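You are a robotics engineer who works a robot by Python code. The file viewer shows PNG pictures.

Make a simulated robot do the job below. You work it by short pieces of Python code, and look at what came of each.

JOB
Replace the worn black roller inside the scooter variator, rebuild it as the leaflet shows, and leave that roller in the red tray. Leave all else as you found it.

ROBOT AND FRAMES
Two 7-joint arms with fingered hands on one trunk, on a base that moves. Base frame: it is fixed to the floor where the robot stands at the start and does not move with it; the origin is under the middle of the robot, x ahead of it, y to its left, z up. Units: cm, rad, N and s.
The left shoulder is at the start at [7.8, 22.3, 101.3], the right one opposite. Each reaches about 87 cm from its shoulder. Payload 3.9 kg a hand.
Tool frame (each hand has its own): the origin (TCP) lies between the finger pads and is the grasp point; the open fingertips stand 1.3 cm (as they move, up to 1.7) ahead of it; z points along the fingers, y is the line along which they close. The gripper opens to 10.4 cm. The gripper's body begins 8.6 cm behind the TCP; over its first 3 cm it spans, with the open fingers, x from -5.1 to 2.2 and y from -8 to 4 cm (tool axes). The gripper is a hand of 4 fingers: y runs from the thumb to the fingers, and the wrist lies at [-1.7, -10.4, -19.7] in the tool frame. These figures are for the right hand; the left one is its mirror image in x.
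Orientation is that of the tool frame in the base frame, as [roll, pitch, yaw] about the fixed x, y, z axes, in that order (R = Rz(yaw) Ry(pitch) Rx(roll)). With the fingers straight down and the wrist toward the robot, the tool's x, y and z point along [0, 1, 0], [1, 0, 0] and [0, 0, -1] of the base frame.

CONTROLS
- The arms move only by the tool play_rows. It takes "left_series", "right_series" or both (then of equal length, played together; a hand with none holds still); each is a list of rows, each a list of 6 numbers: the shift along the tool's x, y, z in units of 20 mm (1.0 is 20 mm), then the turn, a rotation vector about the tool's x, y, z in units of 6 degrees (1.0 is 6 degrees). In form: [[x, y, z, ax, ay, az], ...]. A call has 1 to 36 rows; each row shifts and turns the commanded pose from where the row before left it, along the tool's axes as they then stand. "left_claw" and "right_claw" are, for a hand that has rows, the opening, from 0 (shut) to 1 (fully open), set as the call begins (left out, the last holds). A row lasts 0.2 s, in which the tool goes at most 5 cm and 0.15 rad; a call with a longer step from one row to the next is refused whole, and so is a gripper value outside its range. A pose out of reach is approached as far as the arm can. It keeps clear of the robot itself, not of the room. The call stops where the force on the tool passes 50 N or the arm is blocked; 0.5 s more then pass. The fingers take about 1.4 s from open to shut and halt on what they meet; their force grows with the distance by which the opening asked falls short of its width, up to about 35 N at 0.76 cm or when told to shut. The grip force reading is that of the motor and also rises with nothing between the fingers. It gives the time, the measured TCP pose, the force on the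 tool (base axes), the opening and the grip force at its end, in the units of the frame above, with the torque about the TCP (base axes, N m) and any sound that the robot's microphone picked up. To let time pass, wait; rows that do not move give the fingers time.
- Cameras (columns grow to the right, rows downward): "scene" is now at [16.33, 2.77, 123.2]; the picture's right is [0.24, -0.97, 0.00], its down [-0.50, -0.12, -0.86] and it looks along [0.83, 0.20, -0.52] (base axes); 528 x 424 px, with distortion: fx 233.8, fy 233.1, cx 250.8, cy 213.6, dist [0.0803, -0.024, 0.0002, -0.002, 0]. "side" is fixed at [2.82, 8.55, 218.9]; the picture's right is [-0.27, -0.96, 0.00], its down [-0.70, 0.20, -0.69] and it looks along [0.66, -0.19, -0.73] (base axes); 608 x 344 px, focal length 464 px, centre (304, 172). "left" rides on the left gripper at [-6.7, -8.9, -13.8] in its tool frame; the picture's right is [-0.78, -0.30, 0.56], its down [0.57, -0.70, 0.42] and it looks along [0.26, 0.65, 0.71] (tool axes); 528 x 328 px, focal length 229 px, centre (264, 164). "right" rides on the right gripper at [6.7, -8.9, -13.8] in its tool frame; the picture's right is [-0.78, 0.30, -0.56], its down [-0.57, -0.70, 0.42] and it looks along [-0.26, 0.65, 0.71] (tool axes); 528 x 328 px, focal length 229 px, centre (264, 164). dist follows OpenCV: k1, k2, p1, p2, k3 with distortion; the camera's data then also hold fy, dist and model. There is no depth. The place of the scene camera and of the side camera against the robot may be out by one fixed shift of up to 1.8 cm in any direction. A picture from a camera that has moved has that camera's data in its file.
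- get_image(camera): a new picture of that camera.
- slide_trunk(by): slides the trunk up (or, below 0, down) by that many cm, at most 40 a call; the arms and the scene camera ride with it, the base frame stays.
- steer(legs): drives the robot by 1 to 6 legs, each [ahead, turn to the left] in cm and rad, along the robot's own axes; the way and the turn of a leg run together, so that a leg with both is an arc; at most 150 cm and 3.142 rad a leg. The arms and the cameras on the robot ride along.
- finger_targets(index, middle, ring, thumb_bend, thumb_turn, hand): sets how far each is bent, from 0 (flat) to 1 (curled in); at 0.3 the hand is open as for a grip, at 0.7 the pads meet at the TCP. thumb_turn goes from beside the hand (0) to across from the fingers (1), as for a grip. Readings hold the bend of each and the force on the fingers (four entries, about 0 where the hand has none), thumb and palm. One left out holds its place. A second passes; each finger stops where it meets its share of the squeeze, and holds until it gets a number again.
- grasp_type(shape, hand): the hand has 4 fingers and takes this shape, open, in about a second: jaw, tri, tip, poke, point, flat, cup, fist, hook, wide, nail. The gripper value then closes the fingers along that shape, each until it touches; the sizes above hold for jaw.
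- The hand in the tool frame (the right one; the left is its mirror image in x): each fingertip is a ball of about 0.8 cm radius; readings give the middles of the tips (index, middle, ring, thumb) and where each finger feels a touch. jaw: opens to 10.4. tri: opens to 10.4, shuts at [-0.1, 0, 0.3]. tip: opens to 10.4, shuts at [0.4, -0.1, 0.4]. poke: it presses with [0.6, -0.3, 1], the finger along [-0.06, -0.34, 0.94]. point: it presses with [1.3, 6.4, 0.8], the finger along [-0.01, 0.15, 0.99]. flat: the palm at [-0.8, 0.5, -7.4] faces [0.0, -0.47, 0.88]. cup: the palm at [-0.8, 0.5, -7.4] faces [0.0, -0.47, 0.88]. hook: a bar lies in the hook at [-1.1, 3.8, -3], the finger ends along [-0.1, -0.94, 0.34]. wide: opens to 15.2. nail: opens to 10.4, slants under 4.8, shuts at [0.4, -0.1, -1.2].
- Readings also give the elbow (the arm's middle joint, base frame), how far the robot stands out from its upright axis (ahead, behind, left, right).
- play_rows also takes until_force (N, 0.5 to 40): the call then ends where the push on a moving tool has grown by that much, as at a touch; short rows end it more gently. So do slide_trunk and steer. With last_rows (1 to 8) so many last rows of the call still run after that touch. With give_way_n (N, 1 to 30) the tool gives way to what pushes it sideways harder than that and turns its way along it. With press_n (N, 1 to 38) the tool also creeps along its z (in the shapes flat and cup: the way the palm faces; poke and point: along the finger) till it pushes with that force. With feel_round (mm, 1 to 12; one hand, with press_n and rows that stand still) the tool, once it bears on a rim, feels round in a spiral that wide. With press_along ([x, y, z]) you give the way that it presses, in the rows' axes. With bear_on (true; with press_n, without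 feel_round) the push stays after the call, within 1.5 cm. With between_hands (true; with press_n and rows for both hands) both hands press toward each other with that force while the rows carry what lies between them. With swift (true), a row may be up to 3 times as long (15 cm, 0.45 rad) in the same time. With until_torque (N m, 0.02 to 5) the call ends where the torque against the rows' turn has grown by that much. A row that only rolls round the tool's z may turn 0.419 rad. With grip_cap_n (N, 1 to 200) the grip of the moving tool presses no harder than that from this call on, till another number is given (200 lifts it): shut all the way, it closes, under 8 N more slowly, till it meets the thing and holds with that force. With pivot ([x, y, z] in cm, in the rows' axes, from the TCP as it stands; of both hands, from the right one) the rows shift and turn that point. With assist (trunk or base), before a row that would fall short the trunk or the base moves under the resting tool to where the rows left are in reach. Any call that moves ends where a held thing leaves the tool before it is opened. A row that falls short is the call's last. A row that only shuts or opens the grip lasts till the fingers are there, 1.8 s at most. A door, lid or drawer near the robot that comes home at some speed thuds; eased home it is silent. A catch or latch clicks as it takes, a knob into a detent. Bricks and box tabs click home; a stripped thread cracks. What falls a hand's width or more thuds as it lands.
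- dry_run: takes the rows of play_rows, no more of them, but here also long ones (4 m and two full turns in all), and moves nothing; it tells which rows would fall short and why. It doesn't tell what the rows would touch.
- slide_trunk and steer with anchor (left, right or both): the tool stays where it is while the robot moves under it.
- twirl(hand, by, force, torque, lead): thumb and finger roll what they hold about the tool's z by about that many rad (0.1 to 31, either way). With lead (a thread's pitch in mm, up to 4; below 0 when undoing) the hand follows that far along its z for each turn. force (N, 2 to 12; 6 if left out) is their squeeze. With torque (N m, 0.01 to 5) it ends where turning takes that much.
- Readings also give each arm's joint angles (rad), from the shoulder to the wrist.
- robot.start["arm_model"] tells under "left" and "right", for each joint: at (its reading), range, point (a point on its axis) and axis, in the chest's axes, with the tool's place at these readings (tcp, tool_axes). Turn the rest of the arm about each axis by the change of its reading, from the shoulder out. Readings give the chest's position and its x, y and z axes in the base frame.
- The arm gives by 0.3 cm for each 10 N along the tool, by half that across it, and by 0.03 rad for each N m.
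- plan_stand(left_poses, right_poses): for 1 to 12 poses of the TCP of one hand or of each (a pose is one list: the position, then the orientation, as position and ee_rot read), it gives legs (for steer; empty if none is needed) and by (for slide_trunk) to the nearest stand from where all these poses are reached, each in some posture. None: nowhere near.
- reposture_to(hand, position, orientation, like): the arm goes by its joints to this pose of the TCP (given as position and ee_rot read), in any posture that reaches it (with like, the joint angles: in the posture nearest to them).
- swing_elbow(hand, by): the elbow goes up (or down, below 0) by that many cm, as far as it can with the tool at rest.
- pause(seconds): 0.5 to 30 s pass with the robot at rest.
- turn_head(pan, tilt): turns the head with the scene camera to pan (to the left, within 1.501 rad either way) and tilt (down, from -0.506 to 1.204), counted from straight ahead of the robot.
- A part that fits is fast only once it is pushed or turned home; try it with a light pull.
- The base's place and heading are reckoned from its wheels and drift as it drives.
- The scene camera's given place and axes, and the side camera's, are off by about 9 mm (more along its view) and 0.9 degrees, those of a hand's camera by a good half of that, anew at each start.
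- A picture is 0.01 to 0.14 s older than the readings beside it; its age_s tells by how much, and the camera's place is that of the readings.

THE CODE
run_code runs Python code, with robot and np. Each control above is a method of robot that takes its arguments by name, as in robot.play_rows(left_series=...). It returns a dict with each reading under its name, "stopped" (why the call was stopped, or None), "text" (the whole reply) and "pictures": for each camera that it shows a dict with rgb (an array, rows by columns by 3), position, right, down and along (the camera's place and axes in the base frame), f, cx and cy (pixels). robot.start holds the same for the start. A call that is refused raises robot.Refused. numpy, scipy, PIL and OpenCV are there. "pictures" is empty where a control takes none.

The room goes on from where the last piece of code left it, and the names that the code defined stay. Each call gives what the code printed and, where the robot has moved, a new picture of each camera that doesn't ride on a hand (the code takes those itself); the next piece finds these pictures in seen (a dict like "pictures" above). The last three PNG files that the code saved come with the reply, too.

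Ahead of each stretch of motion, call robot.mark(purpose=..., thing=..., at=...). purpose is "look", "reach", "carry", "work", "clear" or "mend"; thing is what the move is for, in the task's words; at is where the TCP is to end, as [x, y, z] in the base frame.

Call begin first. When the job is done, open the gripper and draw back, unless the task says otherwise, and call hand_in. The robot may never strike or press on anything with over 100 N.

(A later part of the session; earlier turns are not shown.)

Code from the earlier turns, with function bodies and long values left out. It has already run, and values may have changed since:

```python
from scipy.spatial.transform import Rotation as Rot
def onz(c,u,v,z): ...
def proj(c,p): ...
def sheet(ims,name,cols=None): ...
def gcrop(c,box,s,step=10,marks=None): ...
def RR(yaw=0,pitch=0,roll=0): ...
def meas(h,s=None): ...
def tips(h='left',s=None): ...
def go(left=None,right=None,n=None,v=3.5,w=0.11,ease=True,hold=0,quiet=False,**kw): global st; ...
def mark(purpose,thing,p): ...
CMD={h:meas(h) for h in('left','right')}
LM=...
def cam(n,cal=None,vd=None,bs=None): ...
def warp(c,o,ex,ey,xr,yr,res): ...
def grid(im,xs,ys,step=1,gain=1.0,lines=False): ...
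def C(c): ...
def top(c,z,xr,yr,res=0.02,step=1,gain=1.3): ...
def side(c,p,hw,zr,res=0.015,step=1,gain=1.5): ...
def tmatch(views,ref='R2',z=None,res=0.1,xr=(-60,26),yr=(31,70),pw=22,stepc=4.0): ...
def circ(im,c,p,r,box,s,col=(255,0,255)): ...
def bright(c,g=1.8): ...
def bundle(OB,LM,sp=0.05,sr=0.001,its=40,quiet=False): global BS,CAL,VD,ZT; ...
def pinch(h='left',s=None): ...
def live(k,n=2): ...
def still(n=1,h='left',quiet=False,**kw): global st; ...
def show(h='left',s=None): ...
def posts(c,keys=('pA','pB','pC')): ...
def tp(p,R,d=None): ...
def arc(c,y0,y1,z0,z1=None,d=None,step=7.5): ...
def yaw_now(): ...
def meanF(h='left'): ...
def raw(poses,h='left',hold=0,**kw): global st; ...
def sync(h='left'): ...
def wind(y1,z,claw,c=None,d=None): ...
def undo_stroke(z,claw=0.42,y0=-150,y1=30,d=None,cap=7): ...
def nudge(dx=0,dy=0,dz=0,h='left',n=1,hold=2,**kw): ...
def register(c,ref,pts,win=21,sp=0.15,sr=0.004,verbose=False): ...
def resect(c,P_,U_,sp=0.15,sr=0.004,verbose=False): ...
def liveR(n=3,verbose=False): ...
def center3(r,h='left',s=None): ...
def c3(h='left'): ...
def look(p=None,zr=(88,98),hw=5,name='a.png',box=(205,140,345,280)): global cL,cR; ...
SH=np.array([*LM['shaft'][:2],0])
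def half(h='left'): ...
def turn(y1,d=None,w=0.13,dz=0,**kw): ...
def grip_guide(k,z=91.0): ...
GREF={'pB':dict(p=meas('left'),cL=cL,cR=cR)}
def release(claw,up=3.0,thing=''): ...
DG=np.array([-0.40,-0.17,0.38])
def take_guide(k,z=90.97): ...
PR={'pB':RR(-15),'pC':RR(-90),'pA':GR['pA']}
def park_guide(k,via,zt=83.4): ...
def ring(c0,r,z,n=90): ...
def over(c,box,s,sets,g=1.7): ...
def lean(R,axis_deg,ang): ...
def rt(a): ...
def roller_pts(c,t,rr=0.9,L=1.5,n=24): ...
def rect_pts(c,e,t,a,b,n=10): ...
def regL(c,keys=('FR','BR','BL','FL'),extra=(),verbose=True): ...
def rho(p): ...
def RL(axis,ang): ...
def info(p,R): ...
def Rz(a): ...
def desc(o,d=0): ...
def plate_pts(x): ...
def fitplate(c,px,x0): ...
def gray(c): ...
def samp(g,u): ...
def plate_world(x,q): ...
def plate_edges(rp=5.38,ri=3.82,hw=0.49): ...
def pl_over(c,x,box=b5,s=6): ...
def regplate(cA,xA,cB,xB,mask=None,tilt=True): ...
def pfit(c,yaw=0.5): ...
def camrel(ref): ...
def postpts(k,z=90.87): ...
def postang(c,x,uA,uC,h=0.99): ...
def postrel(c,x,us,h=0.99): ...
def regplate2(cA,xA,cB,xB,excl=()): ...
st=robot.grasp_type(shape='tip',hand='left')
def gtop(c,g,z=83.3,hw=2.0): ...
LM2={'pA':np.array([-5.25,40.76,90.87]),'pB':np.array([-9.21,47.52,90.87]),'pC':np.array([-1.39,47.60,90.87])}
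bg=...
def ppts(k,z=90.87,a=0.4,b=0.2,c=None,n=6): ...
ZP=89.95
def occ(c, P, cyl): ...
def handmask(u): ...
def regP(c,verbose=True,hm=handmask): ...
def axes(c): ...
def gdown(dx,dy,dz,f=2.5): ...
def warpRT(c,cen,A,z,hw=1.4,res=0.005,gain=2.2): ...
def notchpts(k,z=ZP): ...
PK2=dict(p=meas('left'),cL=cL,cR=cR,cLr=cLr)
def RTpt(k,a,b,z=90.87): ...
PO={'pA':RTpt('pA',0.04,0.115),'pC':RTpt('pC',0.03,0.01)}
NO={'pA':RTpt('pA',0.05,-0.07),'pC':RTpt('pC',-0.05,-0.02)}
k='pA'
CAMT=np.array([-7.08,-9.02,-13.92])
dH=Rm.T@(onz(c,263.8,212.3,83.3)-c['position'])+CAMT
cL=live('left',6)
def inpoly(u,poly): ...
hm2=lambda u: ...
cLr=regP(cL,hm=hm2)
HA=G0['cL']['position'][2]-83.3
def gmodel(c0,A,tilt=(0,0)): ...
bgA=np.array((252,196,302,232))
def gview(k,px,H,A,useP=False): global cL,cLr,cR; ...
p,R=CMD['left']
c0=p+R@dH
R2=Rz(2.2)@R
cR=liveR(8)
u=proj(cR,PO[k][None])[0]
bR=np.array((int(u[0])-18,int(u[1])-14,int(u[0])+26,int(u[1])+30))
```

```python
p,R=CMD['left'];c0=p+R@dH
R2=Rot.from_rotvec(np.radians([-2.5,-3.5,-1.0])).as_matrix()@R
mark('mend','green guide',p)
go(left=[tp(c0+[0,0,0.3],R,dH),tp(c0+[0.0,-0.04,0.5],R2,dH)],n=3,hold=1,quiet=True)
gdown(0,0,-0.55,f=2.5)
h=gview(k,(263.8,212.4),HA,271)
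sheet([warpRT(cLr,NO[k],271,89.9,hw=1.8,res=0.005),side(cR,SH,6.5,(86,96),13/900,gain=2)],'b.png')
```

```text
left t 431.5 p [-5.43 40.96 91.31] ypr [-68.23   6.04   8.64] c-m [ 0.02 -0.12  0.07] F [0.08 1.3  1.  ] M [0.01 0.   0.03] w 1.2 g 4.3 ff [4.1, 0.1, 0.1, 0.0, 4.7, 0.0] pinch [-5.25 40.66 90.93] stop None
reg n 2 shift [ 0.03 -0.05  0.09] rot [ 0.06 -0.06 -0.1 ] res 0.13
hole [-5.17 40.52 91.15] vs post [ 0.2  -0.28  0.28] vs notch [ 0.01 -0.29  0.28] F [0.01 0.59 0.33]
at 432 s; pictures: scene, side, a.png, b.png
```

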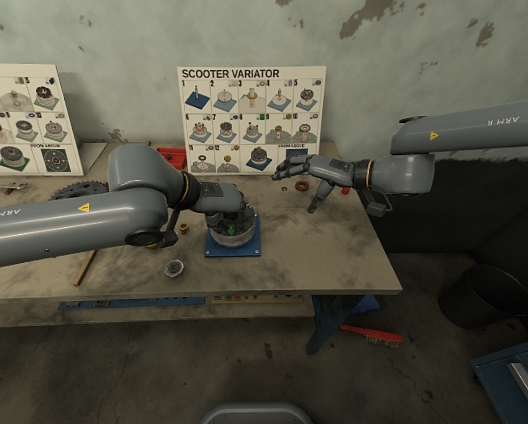

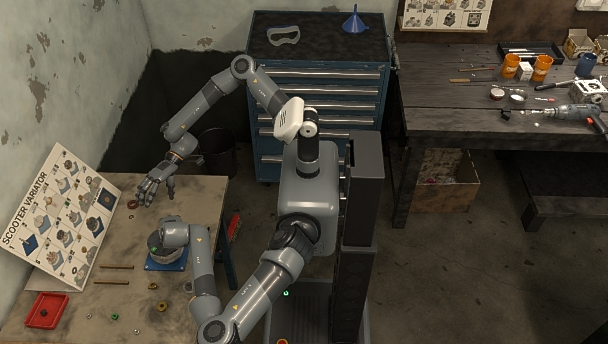

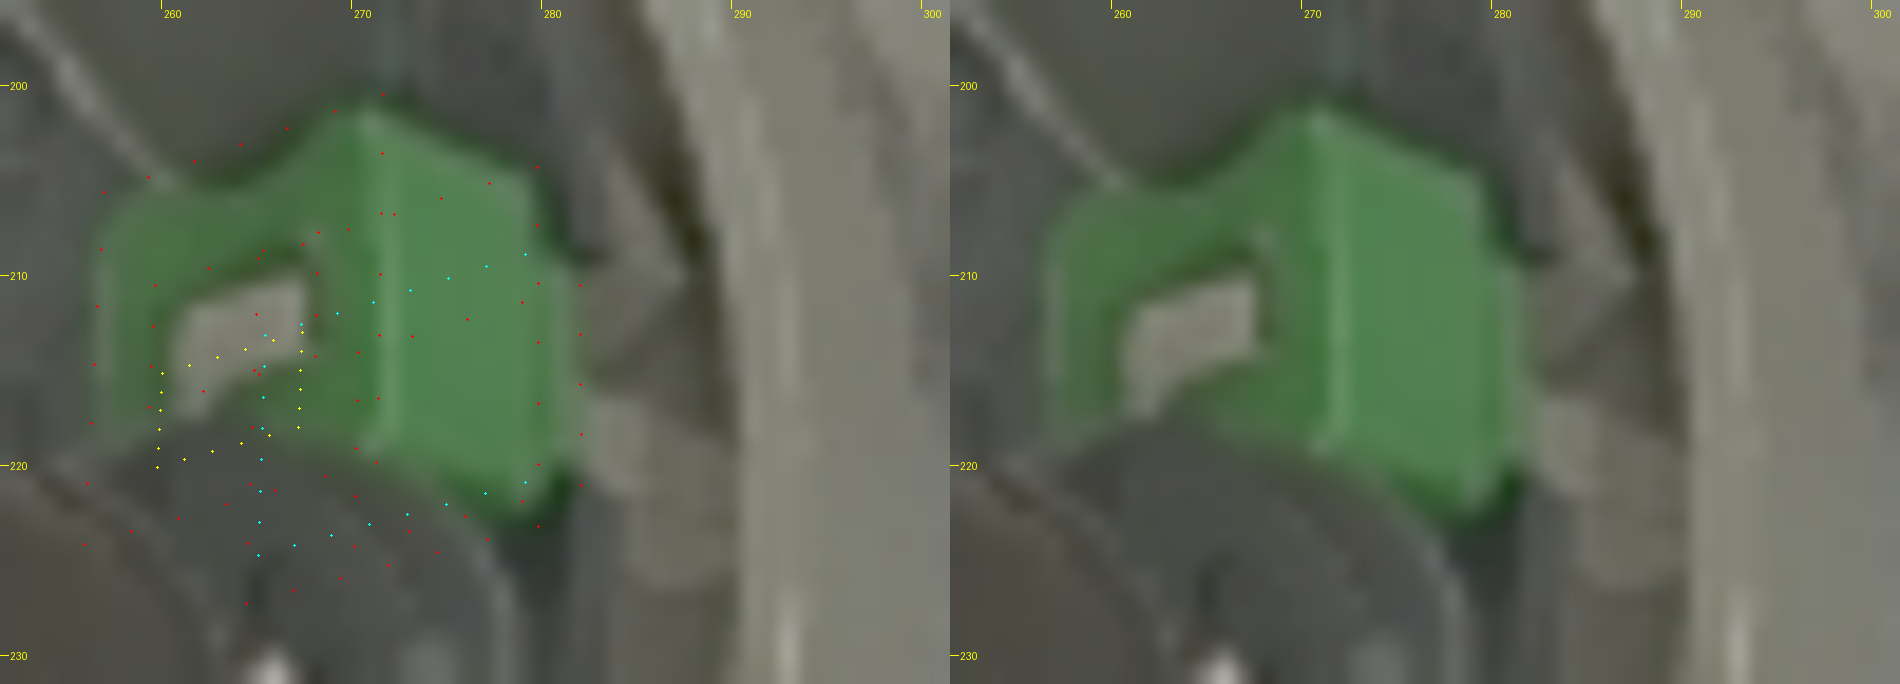

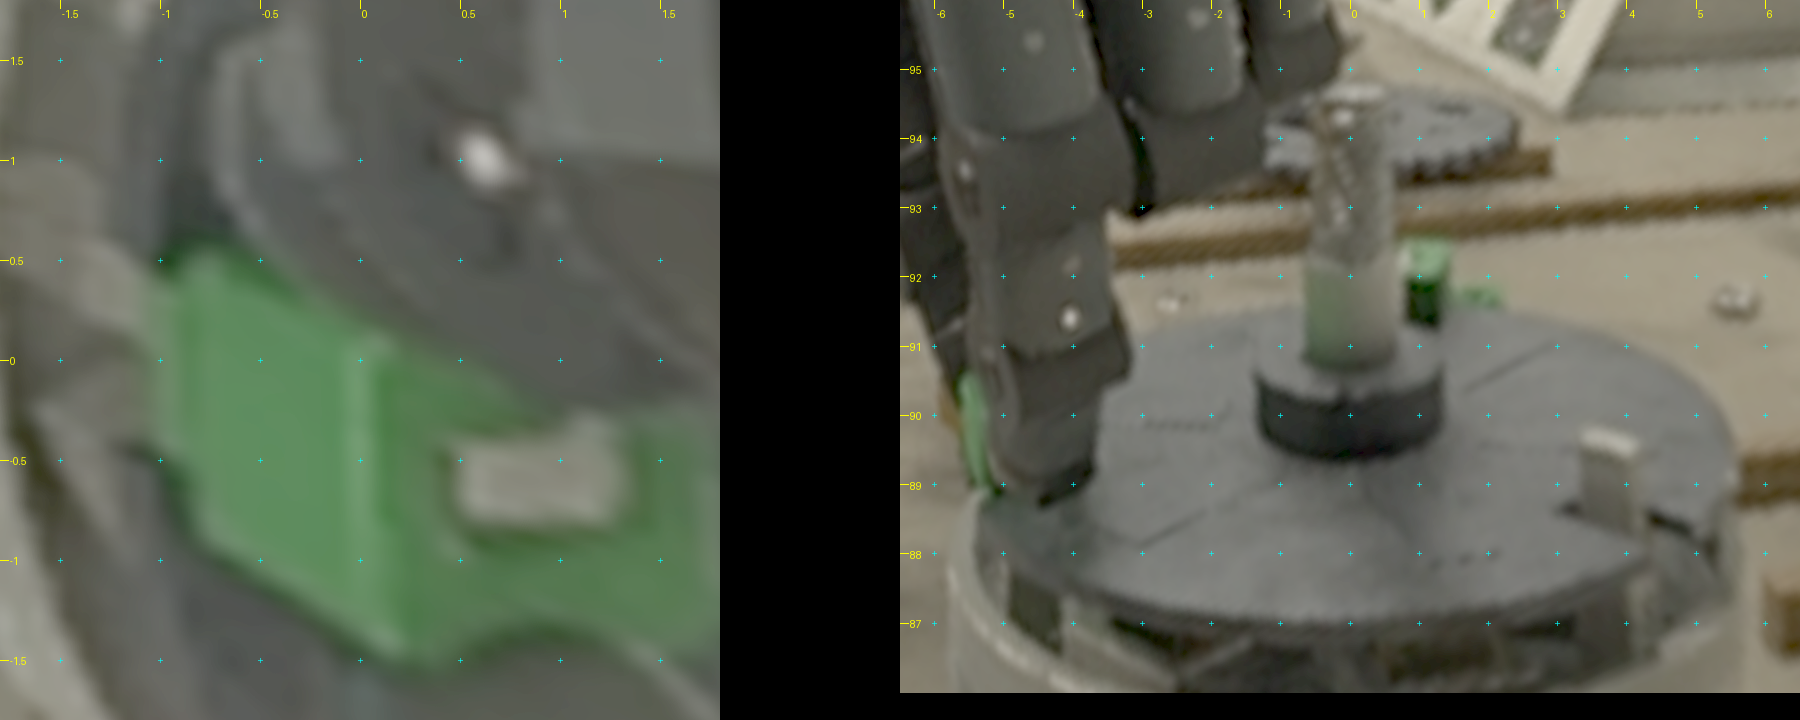

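```python
p,R=CMD['left'];mark('clear','green guide',p+[0,0,5])
go(left=[(p+[0,0,0.1],R)],n=1,left_claw=0.26,quiet=True);print(st['stopped'])
go(left=[(p+[0,-0.1,2],R),(p+[-1,0,5.0],R),(np.array([-9.5,49.5,97.5]),RR(-75))],v=2.6,quiet=True);print(st['stopped'])
cL=live('left',6);cR=liveR();cLr=regP(cL,hm=hm2);PK3=dict(p=meas('left'),cL=cL,cR=cR,cLr=cLr)
sheet([warpRT(cLr,LM2[kk],A,z) for z in(ZP,90.87) for kk,A in(('pA',271),('pB',151),('pC',31))],'a.png',3)
sheet([gcrop(bright(cL,1.5),(200,60,500,328),3),side(cR,SH,6.5,(86,96),13/900,gain=2)],'b.png')
```

```text
None
None
regP n 11583 shift [-0.1   0.22  0.04] rot [ 0.2   0.01 -0.15] cc 0.84
at 434 s; pictures: scene, side, a.png, b.png
```

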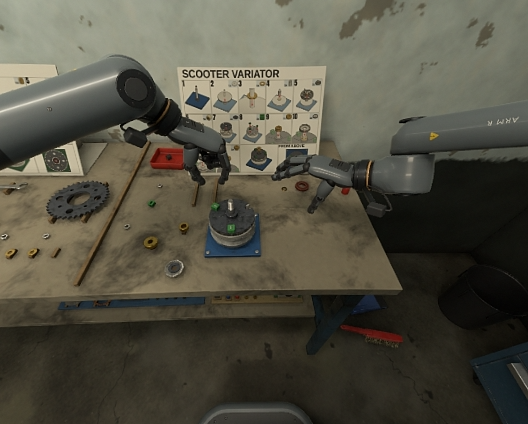

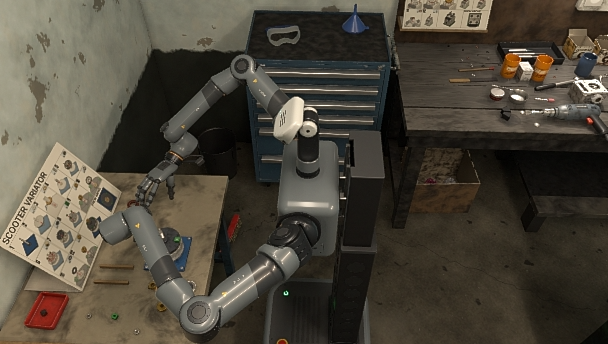

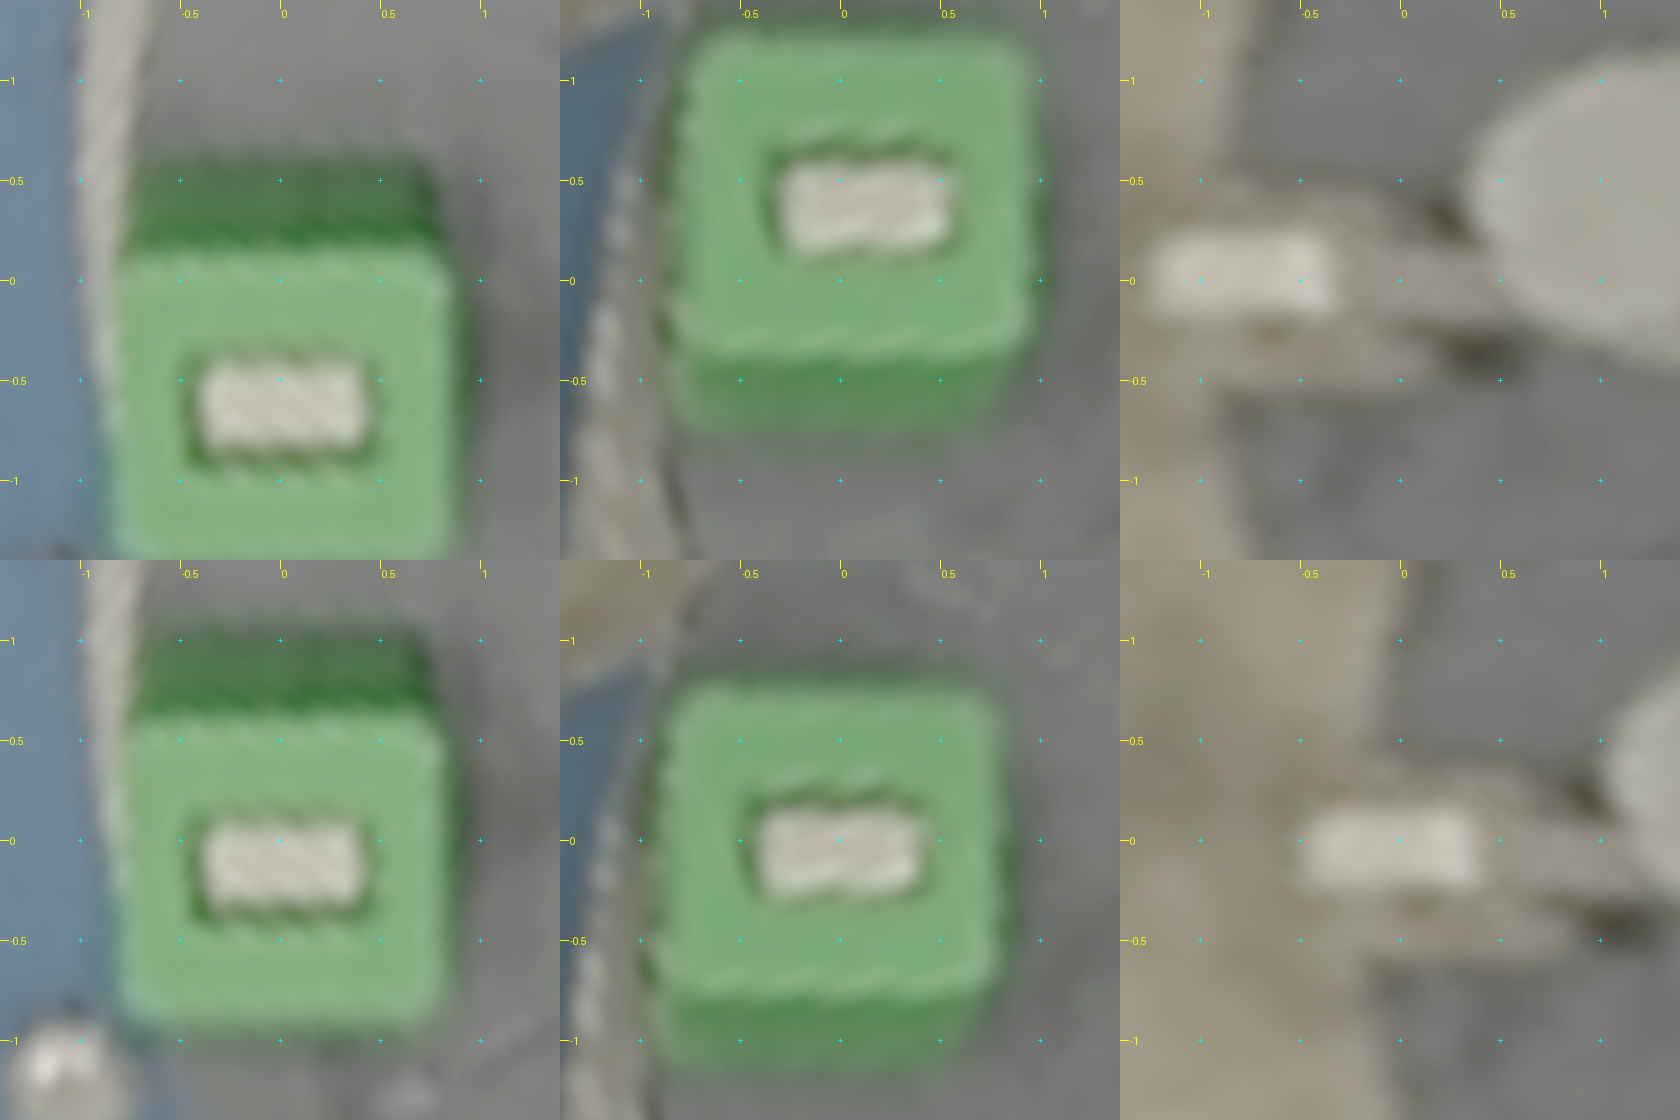

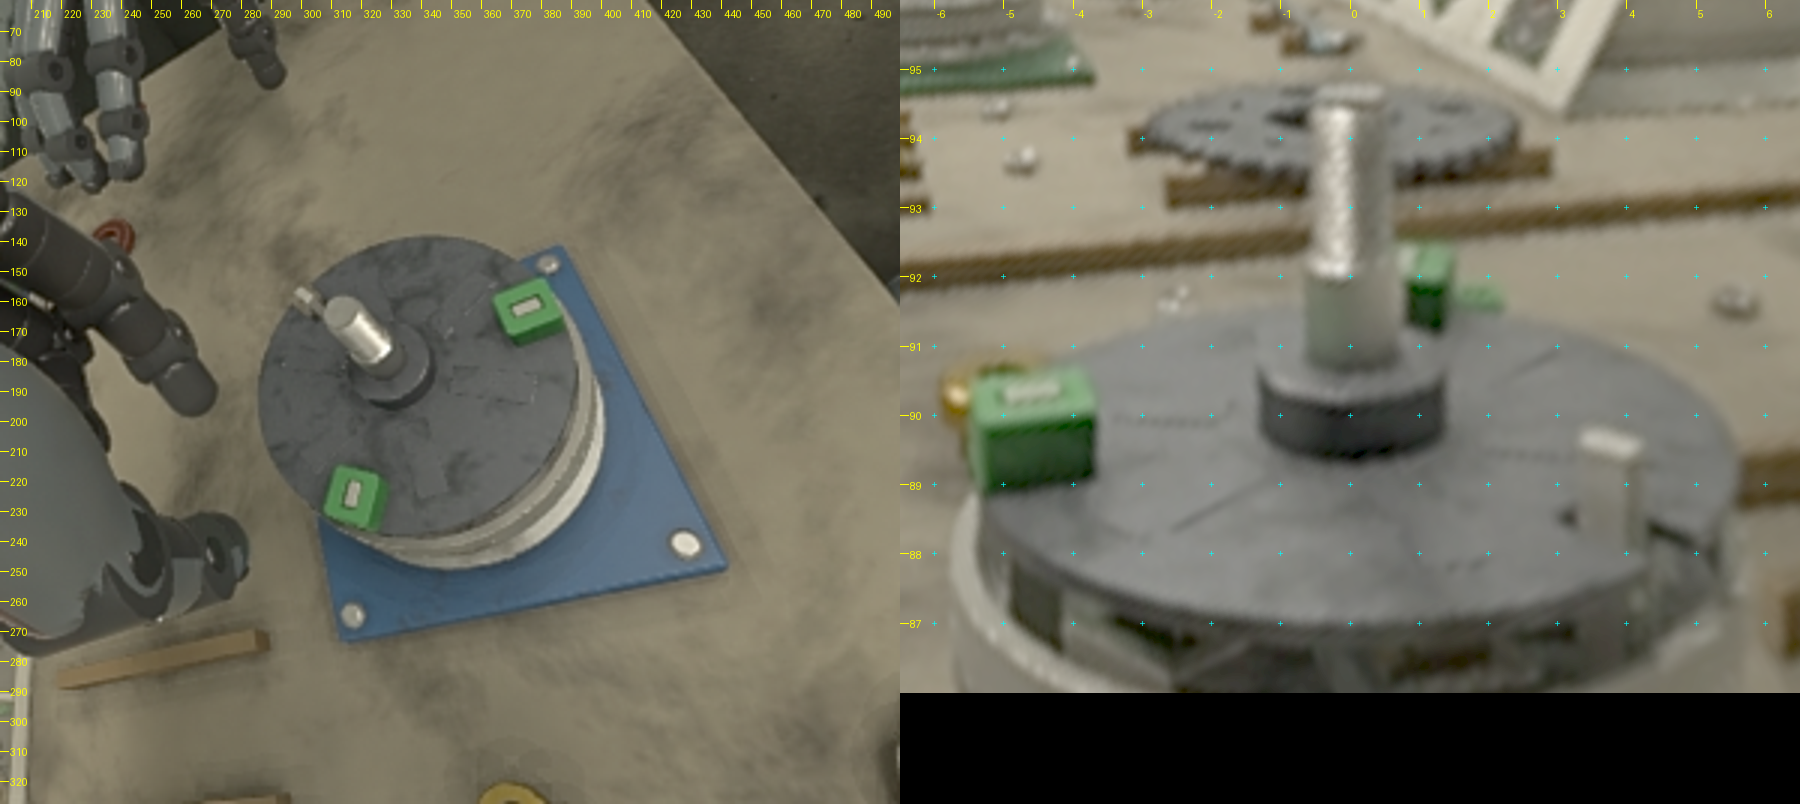

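```python
PO['pC']=RTpt('pC',-0.03,-0.04);NO['pC']=RTpt('pC',-0.07,-0.05)
k='pC';R=PR[k];gC=np.array([-28.97,56.08,83.42])
mark('reach','green guide',tp(gC,R,DG)[0])
go(left=[tp(gC+[5,-1.7,9.5],RR(-86),DG),tp(gC+[0,0,5],R,DG),tp(gC+[0,0,2.6],R,DG)],v=3.2,left_claw=0.26,grip_cap_n=4,hold=1)
cL=live('left',3)
sheet([gtop(cL,gC),over(cL,np.array((235,175,315,255)),8,[],g=1.5)],'a.png')
print(cL['position']-meas('left')[1]@CAMT)
```

```text
left t 436.5 p [-28.6   56.74  86.2 ] ypr [-89.89   0.09   0.06] c-m [-0.2  -0.26  0.2 ] F [0.95 0.32 0.1 ] M [-0.02 -0.01  0.03] w 2.77 g 0.0 ff [0.1, 0.2, 0.0, 0.0, 0.0, 0.0] pinch [-28.72  56.29  85.89] stop None
[-28.55  56.51  86.17]
at 437 s; pictures: scene, side, a.png
```

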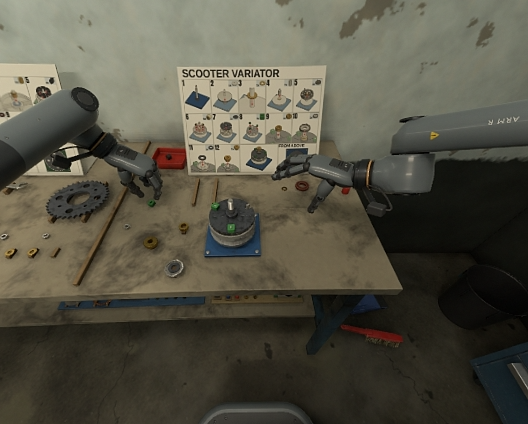

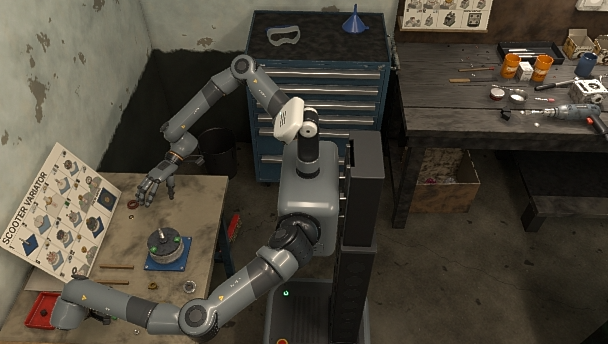

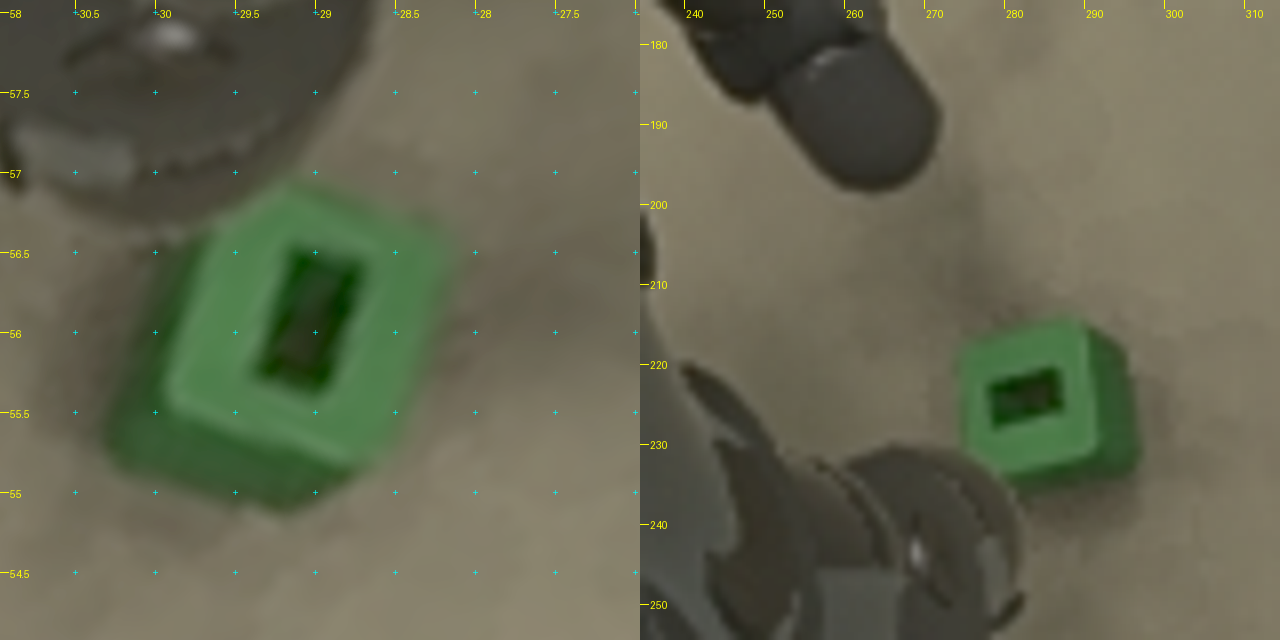

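```python
CMD['left']=(np.array([-28.6,56.58,86.2]),CMD['left'][1])
p,R=CMD['left']
go(left=[(p+[-0.28,-0.06,-1.0],R),(p+[-0.28,-0.06,-2.43],R)],v=1.3,hold=1,until_force=4)
cO=live('left',2)
if not st['stopped']:
    still(1,left_claw=0.0,grip_cap_n=4)
    G0=dict(p=meas('left'),cL=live('left',6))
    sheet([over(cO,bg,10,[],g=1.6),over(G0['cL'],bg,10,[],g=1.6),over(GREF['pC']['cL'],bg,10,[],g=1.8)],'a.png')
    sheet([warpRT(G0['cL'],gC,76,83.3),warpRT(GREF['pC']['cL'],LM['pC'],31,90.87)],'b.png')
```

```text
left t 438.0 p [-28.91  56.51  83.79] ypr [-89.89   0.09   0.06] c-m [ 0.03  0.01 -0.02] F [ 0.28  0.1  -0.1 ] M [ 0.02  0.01 -0.01] w 2.77 g 0.0 ff [0.2, 0.0, 0.0, 0.1, 0.1, 0.1] pinch [-29.04  56.07  83.48] stop None
left t 439.5 p [-28.9   56.52  83.83] ypr [-89.89   0.09   0.06] c-m [ 0.02  0.   -0.06] F [-0.73  0.28  0.2 ] M [-0.05  0.   -0.01] w 0.92 g 4.2 ff [4.6, 0.1, 0.0, 0.1, 4.4, 0.1] pinch [-29.1   56.12  83.46] stop None
at 440 s; pictures: scene, side, a.png, b.png
```

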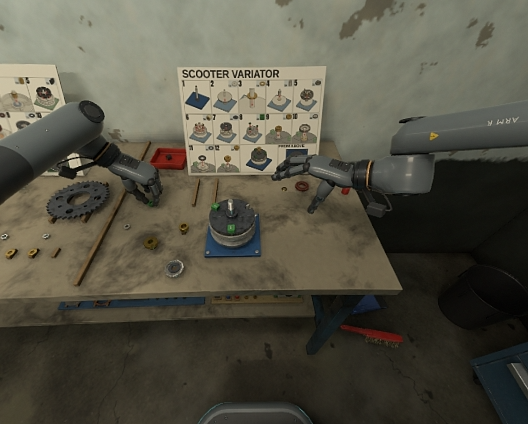

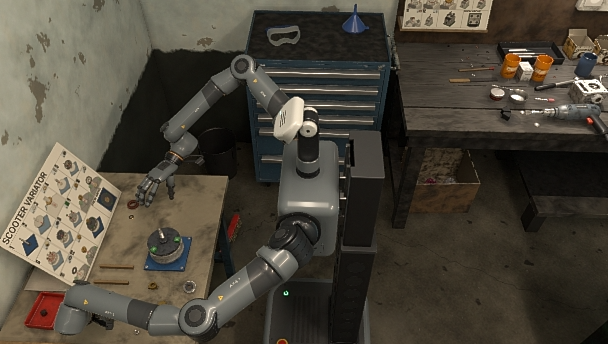

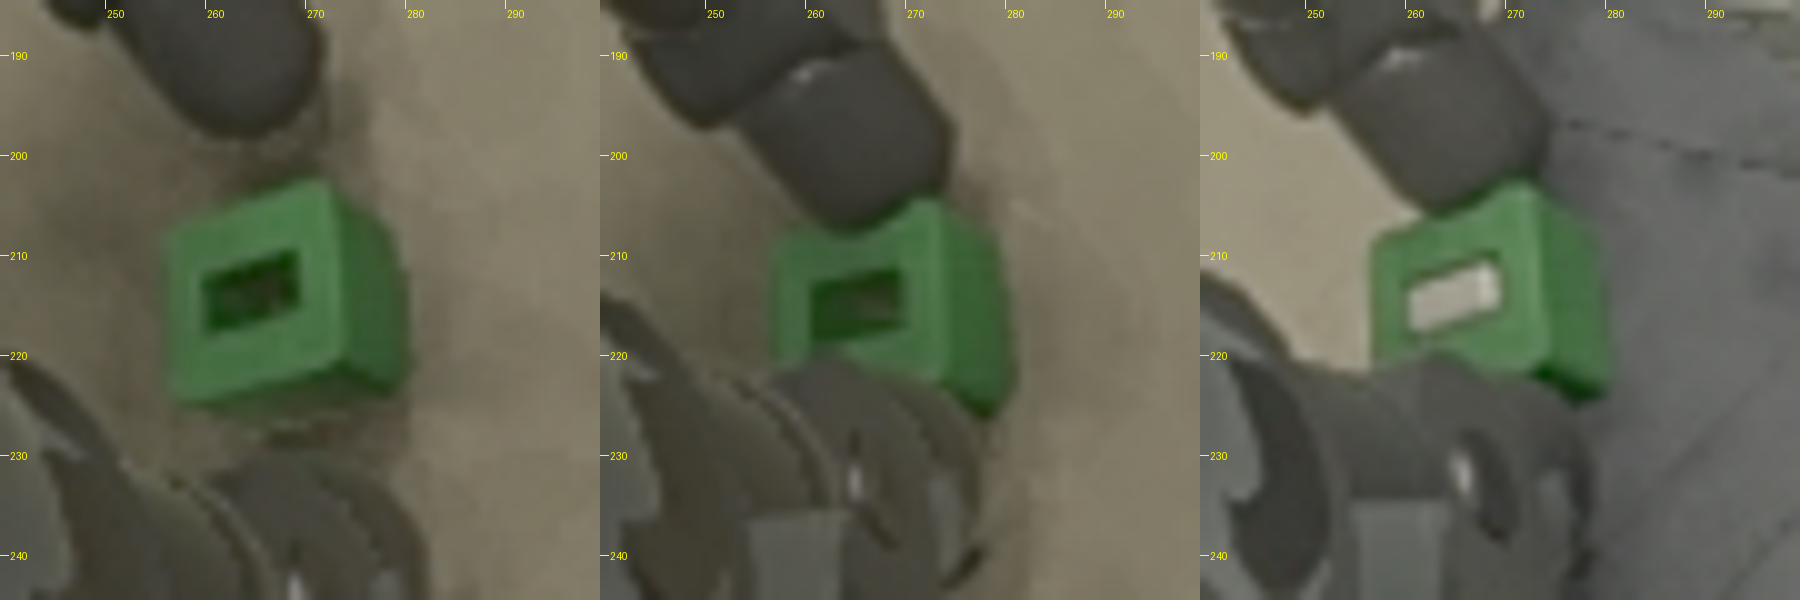

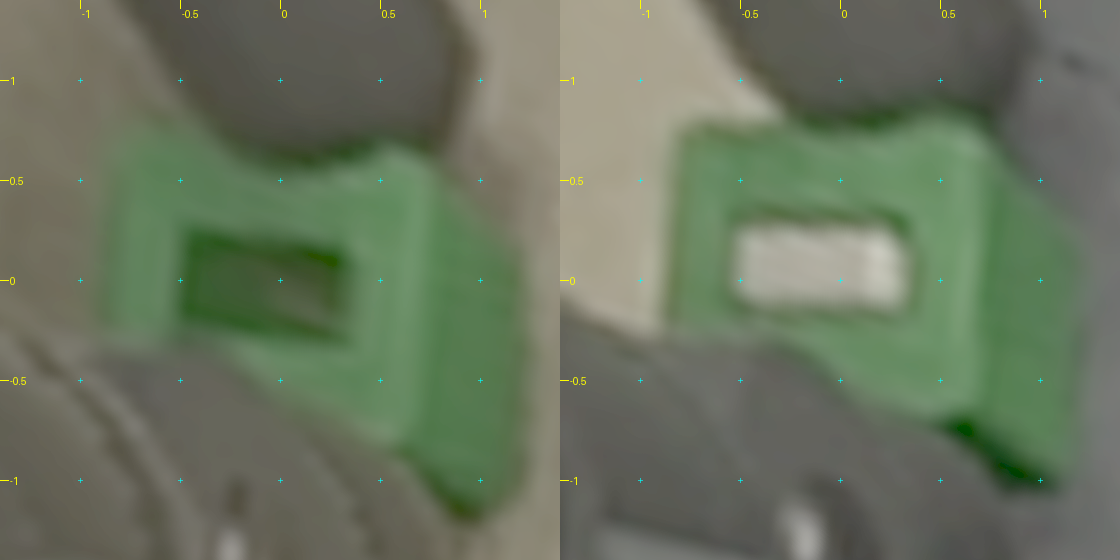

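```python
c=G0['cL'];Rm=G0['p'][1];HC=c['position'][2]-83.3
dH=Rm.T@(onz(c,265.1,215.1,83.3)-c['position'])+CAMT;print(dH,HC)
R=RR(-128.5);p=CMD['left'][0]
mark('carry','green guide',tp(PO[k],R,dH)[0])
go(left=[(p+[0,0,2.5],RR(-90)),tp([-26,55.5,91],RR(-96),dH),tp([-17,53.5,96],RR(-109),dH),tp([-6,50.5,96.8],RR(-124),dH),tp(PO[k]+[-0.3,0.3,4.5],R,dH),tp(PO[k]+[0,0,2.1],R,dH)],v=3.0,hold=2)
cL=live('left',6);cR=liveR(5);cS=live('scene',3);cLr=regP(cL)
h=onz(cLr,265.1,215.1,cLr['position'][2]-HC);print(h,h-PO[k])
bgC=np.array((250,196,300,236))
sheet([over(cLr,bgC,16,[(gmodel(h,31),(255,0,0)),(ppts(k,c=PO[k]),(255,255,0)),(notchpts(k),(0,255,255))],g=1.9),over(cLr,bgC,16,[],g=1.9)],'a.png')
u=proj(cR,PO[k][None])[0];bR=np.array((int(u[0])-18,int(u[1])-32,int(u[0])+26,int(u[1])+12))
sheet([warpRT(cLr,PO[k],31,h[2]),over(cR,bR,13,[(gmodel(h,31),(255,0,0)),(ppts(k,c=PO[k]),(255,255,0))],g=2.0),side(cS,PO[k],2,(89.7,93.7),4/570)],'b.png')
```

```text
[-0.22 -0.26  0.54] 14.434978804353236
left t 443.5 p [-1.23 47.7  93.63] ypr [-128.39    0.32    0.46] c-m [ 0.17 -0.04 -0.12] F [ 0.13 -0.06  0.  ] M [-0.01  0.04  0.  ] w 0.75 g 3.9 ff [4.7, 0.0, 0.0, 0.0, 4.3, 0.0] pinch [-1.61 47.44 93.27] stop None
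regP n 10597 shift [-0.05  0.07  0.05] rot [ 0.01 -0.02 -0.08] cc 0.79
[-1.46 47.47 93.13] [-0.08 -0.18  2.26]
at 443 s; pictures: scene, side, a.png, b.png
```

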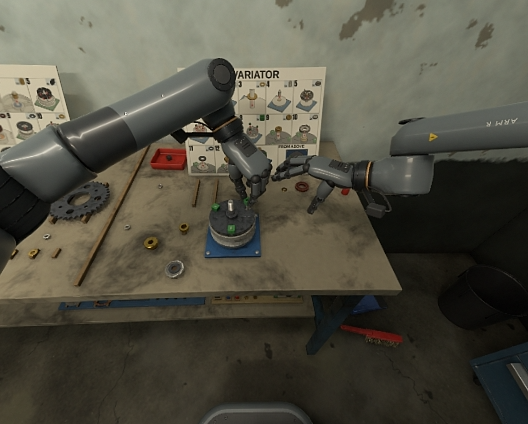

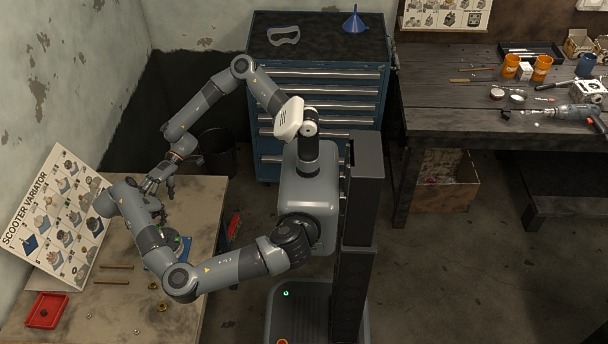

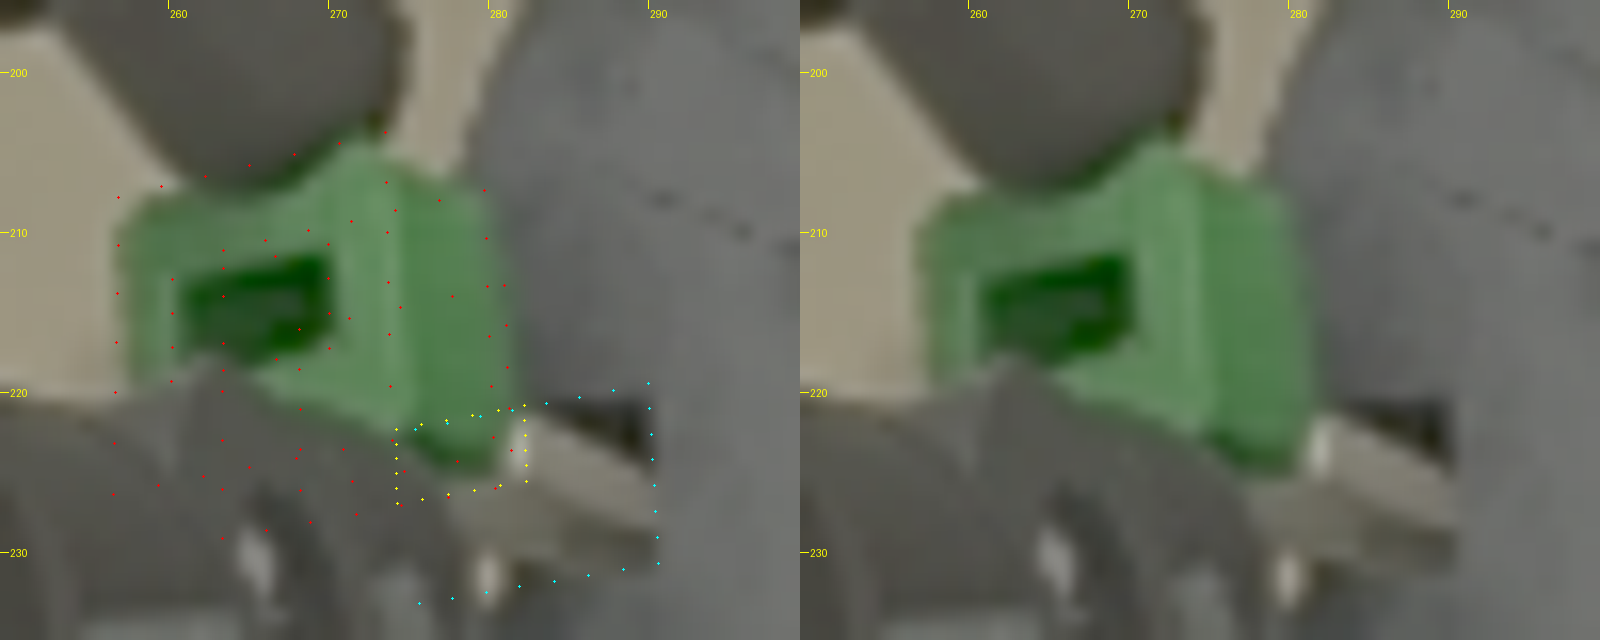

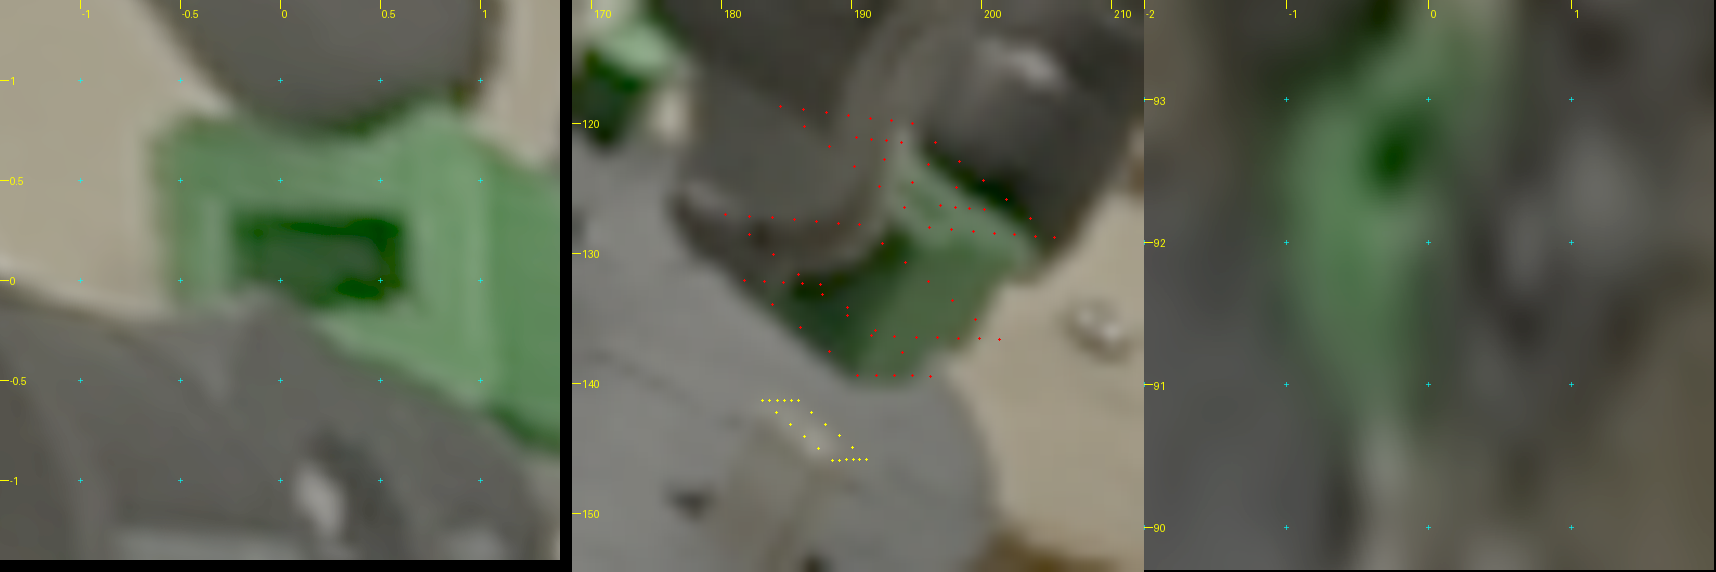

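```python
p,R=CMD['left'];c0=p+R@dH+[0.085,0.2,0];R2=Rz(-0.5)@R
go(left=[tp(c0+[0,0,-0.25],R2,dH)],n=2,quiet=True)
gdown(0,0,-1.33,f=3)
def cview(px,A=31):
    global cL,cR,cLr
    cL=live('left',6);cR=liveR(5);cLr=regP(cL)
    h=onz(cLr,px[0],px[1],cLr['position'][2]-HC-0.08);print(h,h-PO[k],h-NO[k],meanF())
    sheet([over(cLr,bgC,16,[(gmodel(h,A),(255,0,0)),(ppts(k,c=PO[k]),(255,255,0)),(notchpts(k),(0,255,255))],g=1.9),over(cLr,bgC,16,[],g=1.9)],'a.png')
    b=bR+[0,10,0,10]
    sheet([warpRT(cLr,NO[k],31,h[2]),over(cR,b,13,[],g=2.0),over(PK3['cR'],b,13,[],g=2.0)],'b.png')
cview((265.3,214.7))
```

```text
left t 445.6 p [-1.15 47.9  92.22] ypr [-128.91    0.26    0.29] c-m [ 0.19 -0.04 -0.29] F [ 0.35 -0.41  0.2 ] M [-0.   -0.02  0.  ] w 0.8 g 3.7 ff [5.0, 0.1, 0.0, 0.0, 4.8, 0.1] pinch [-1.56 47.62 91.83] stop None
regP n 9670 shift [-0.09  0.15  0.1 ] rot [-0.   -0.01 -0.07] cc 0.76
[-1.33 47.66 91.53] [0.05 0.01 0.66] [ 0.02 -0.02  0.66] [-0.22 -0.07 -0.04]
at 446 s; pictures: scene, side, a.png, b.png
```

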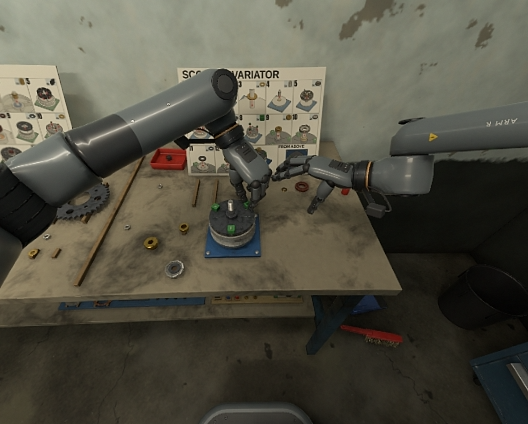

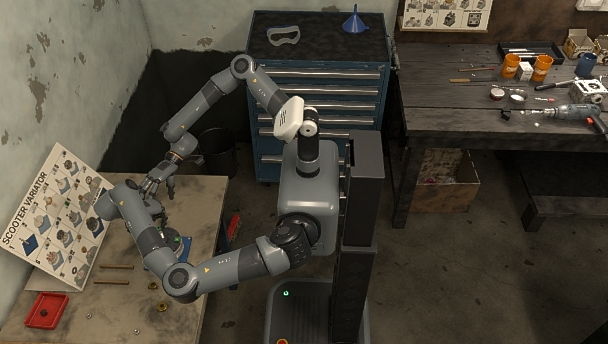

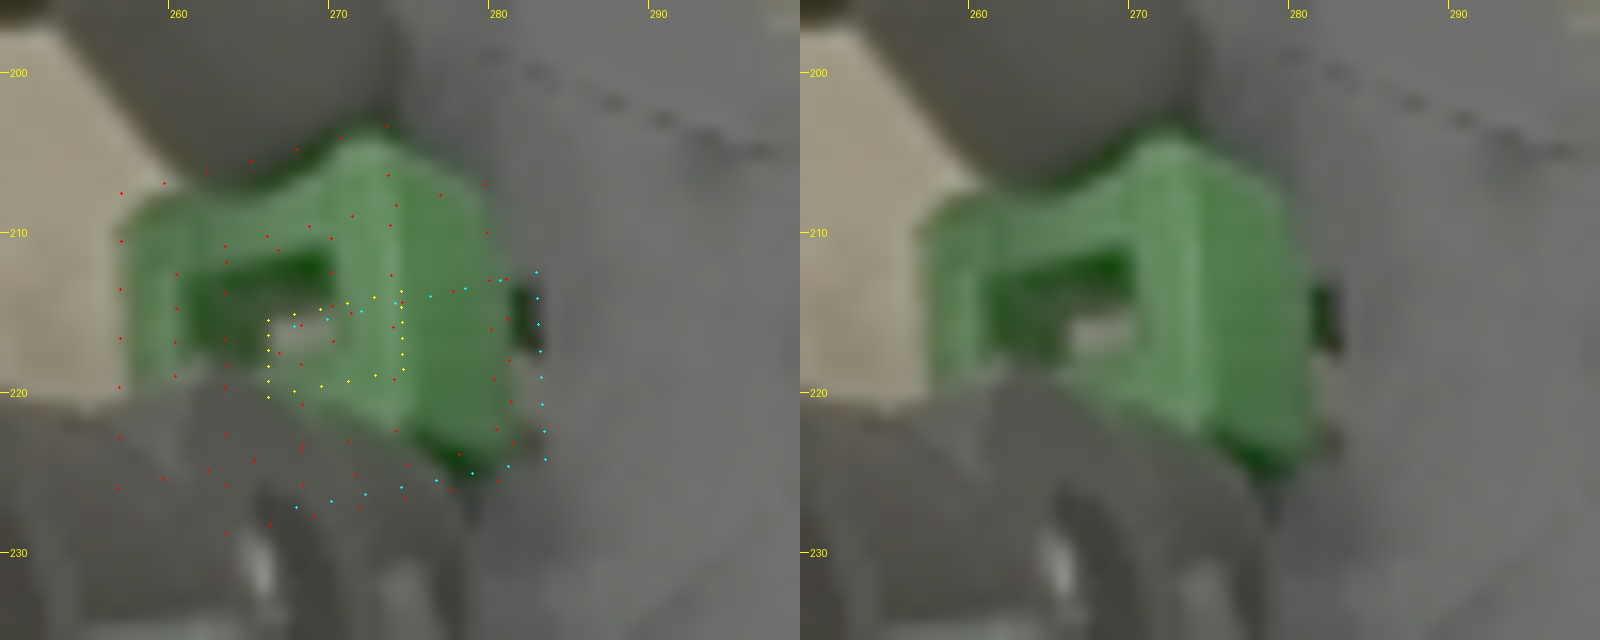

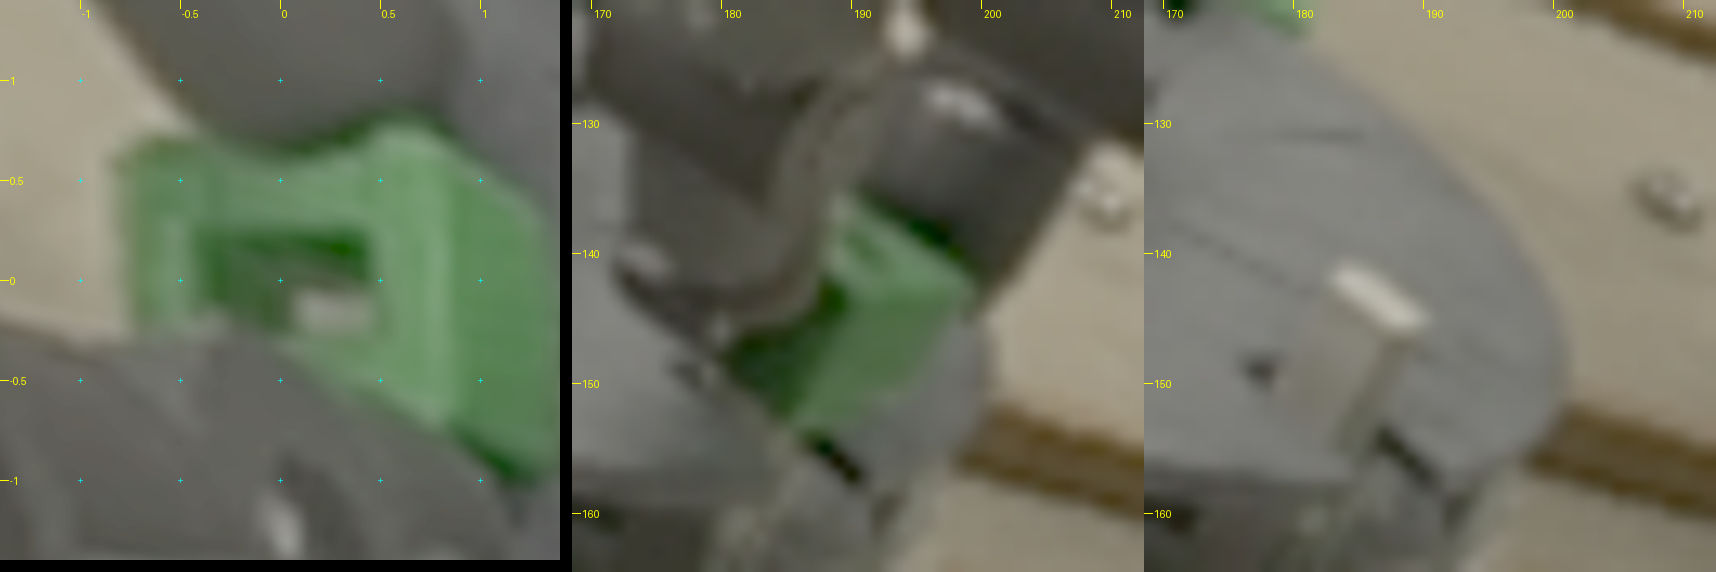

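```python
gdown(0.02,0.012,-0.68,f=2.5)
cview((265.3,214.7))
```

```text
left t 446.6 p [-1.14 47.87 91.46] ypr [-128.91    0.26    0.29] c-m [ 0.2  -0.   -0.21] F [-1.04 -0.99  0.5 ] M [-0.02 -0.01  0.02] w 0.8 g 3.9 ff [5.1, 0.0, 0.0, 0.0, 5.0, 0.0] pinch [-1.55 47.59 91.07] stop None
regP n 9417 shift [-0.14  0.07  0.08] rot [ 0.   -0.   -0.04] cc 0.75
[-1.26 47.68 90.86] [ 0.12  0.03 -0.01] [ 0.09  0.   -0.01] [-0.37 -0.35  0.41]
at 447 s; pictures: scene, side, a.png, b.png
```

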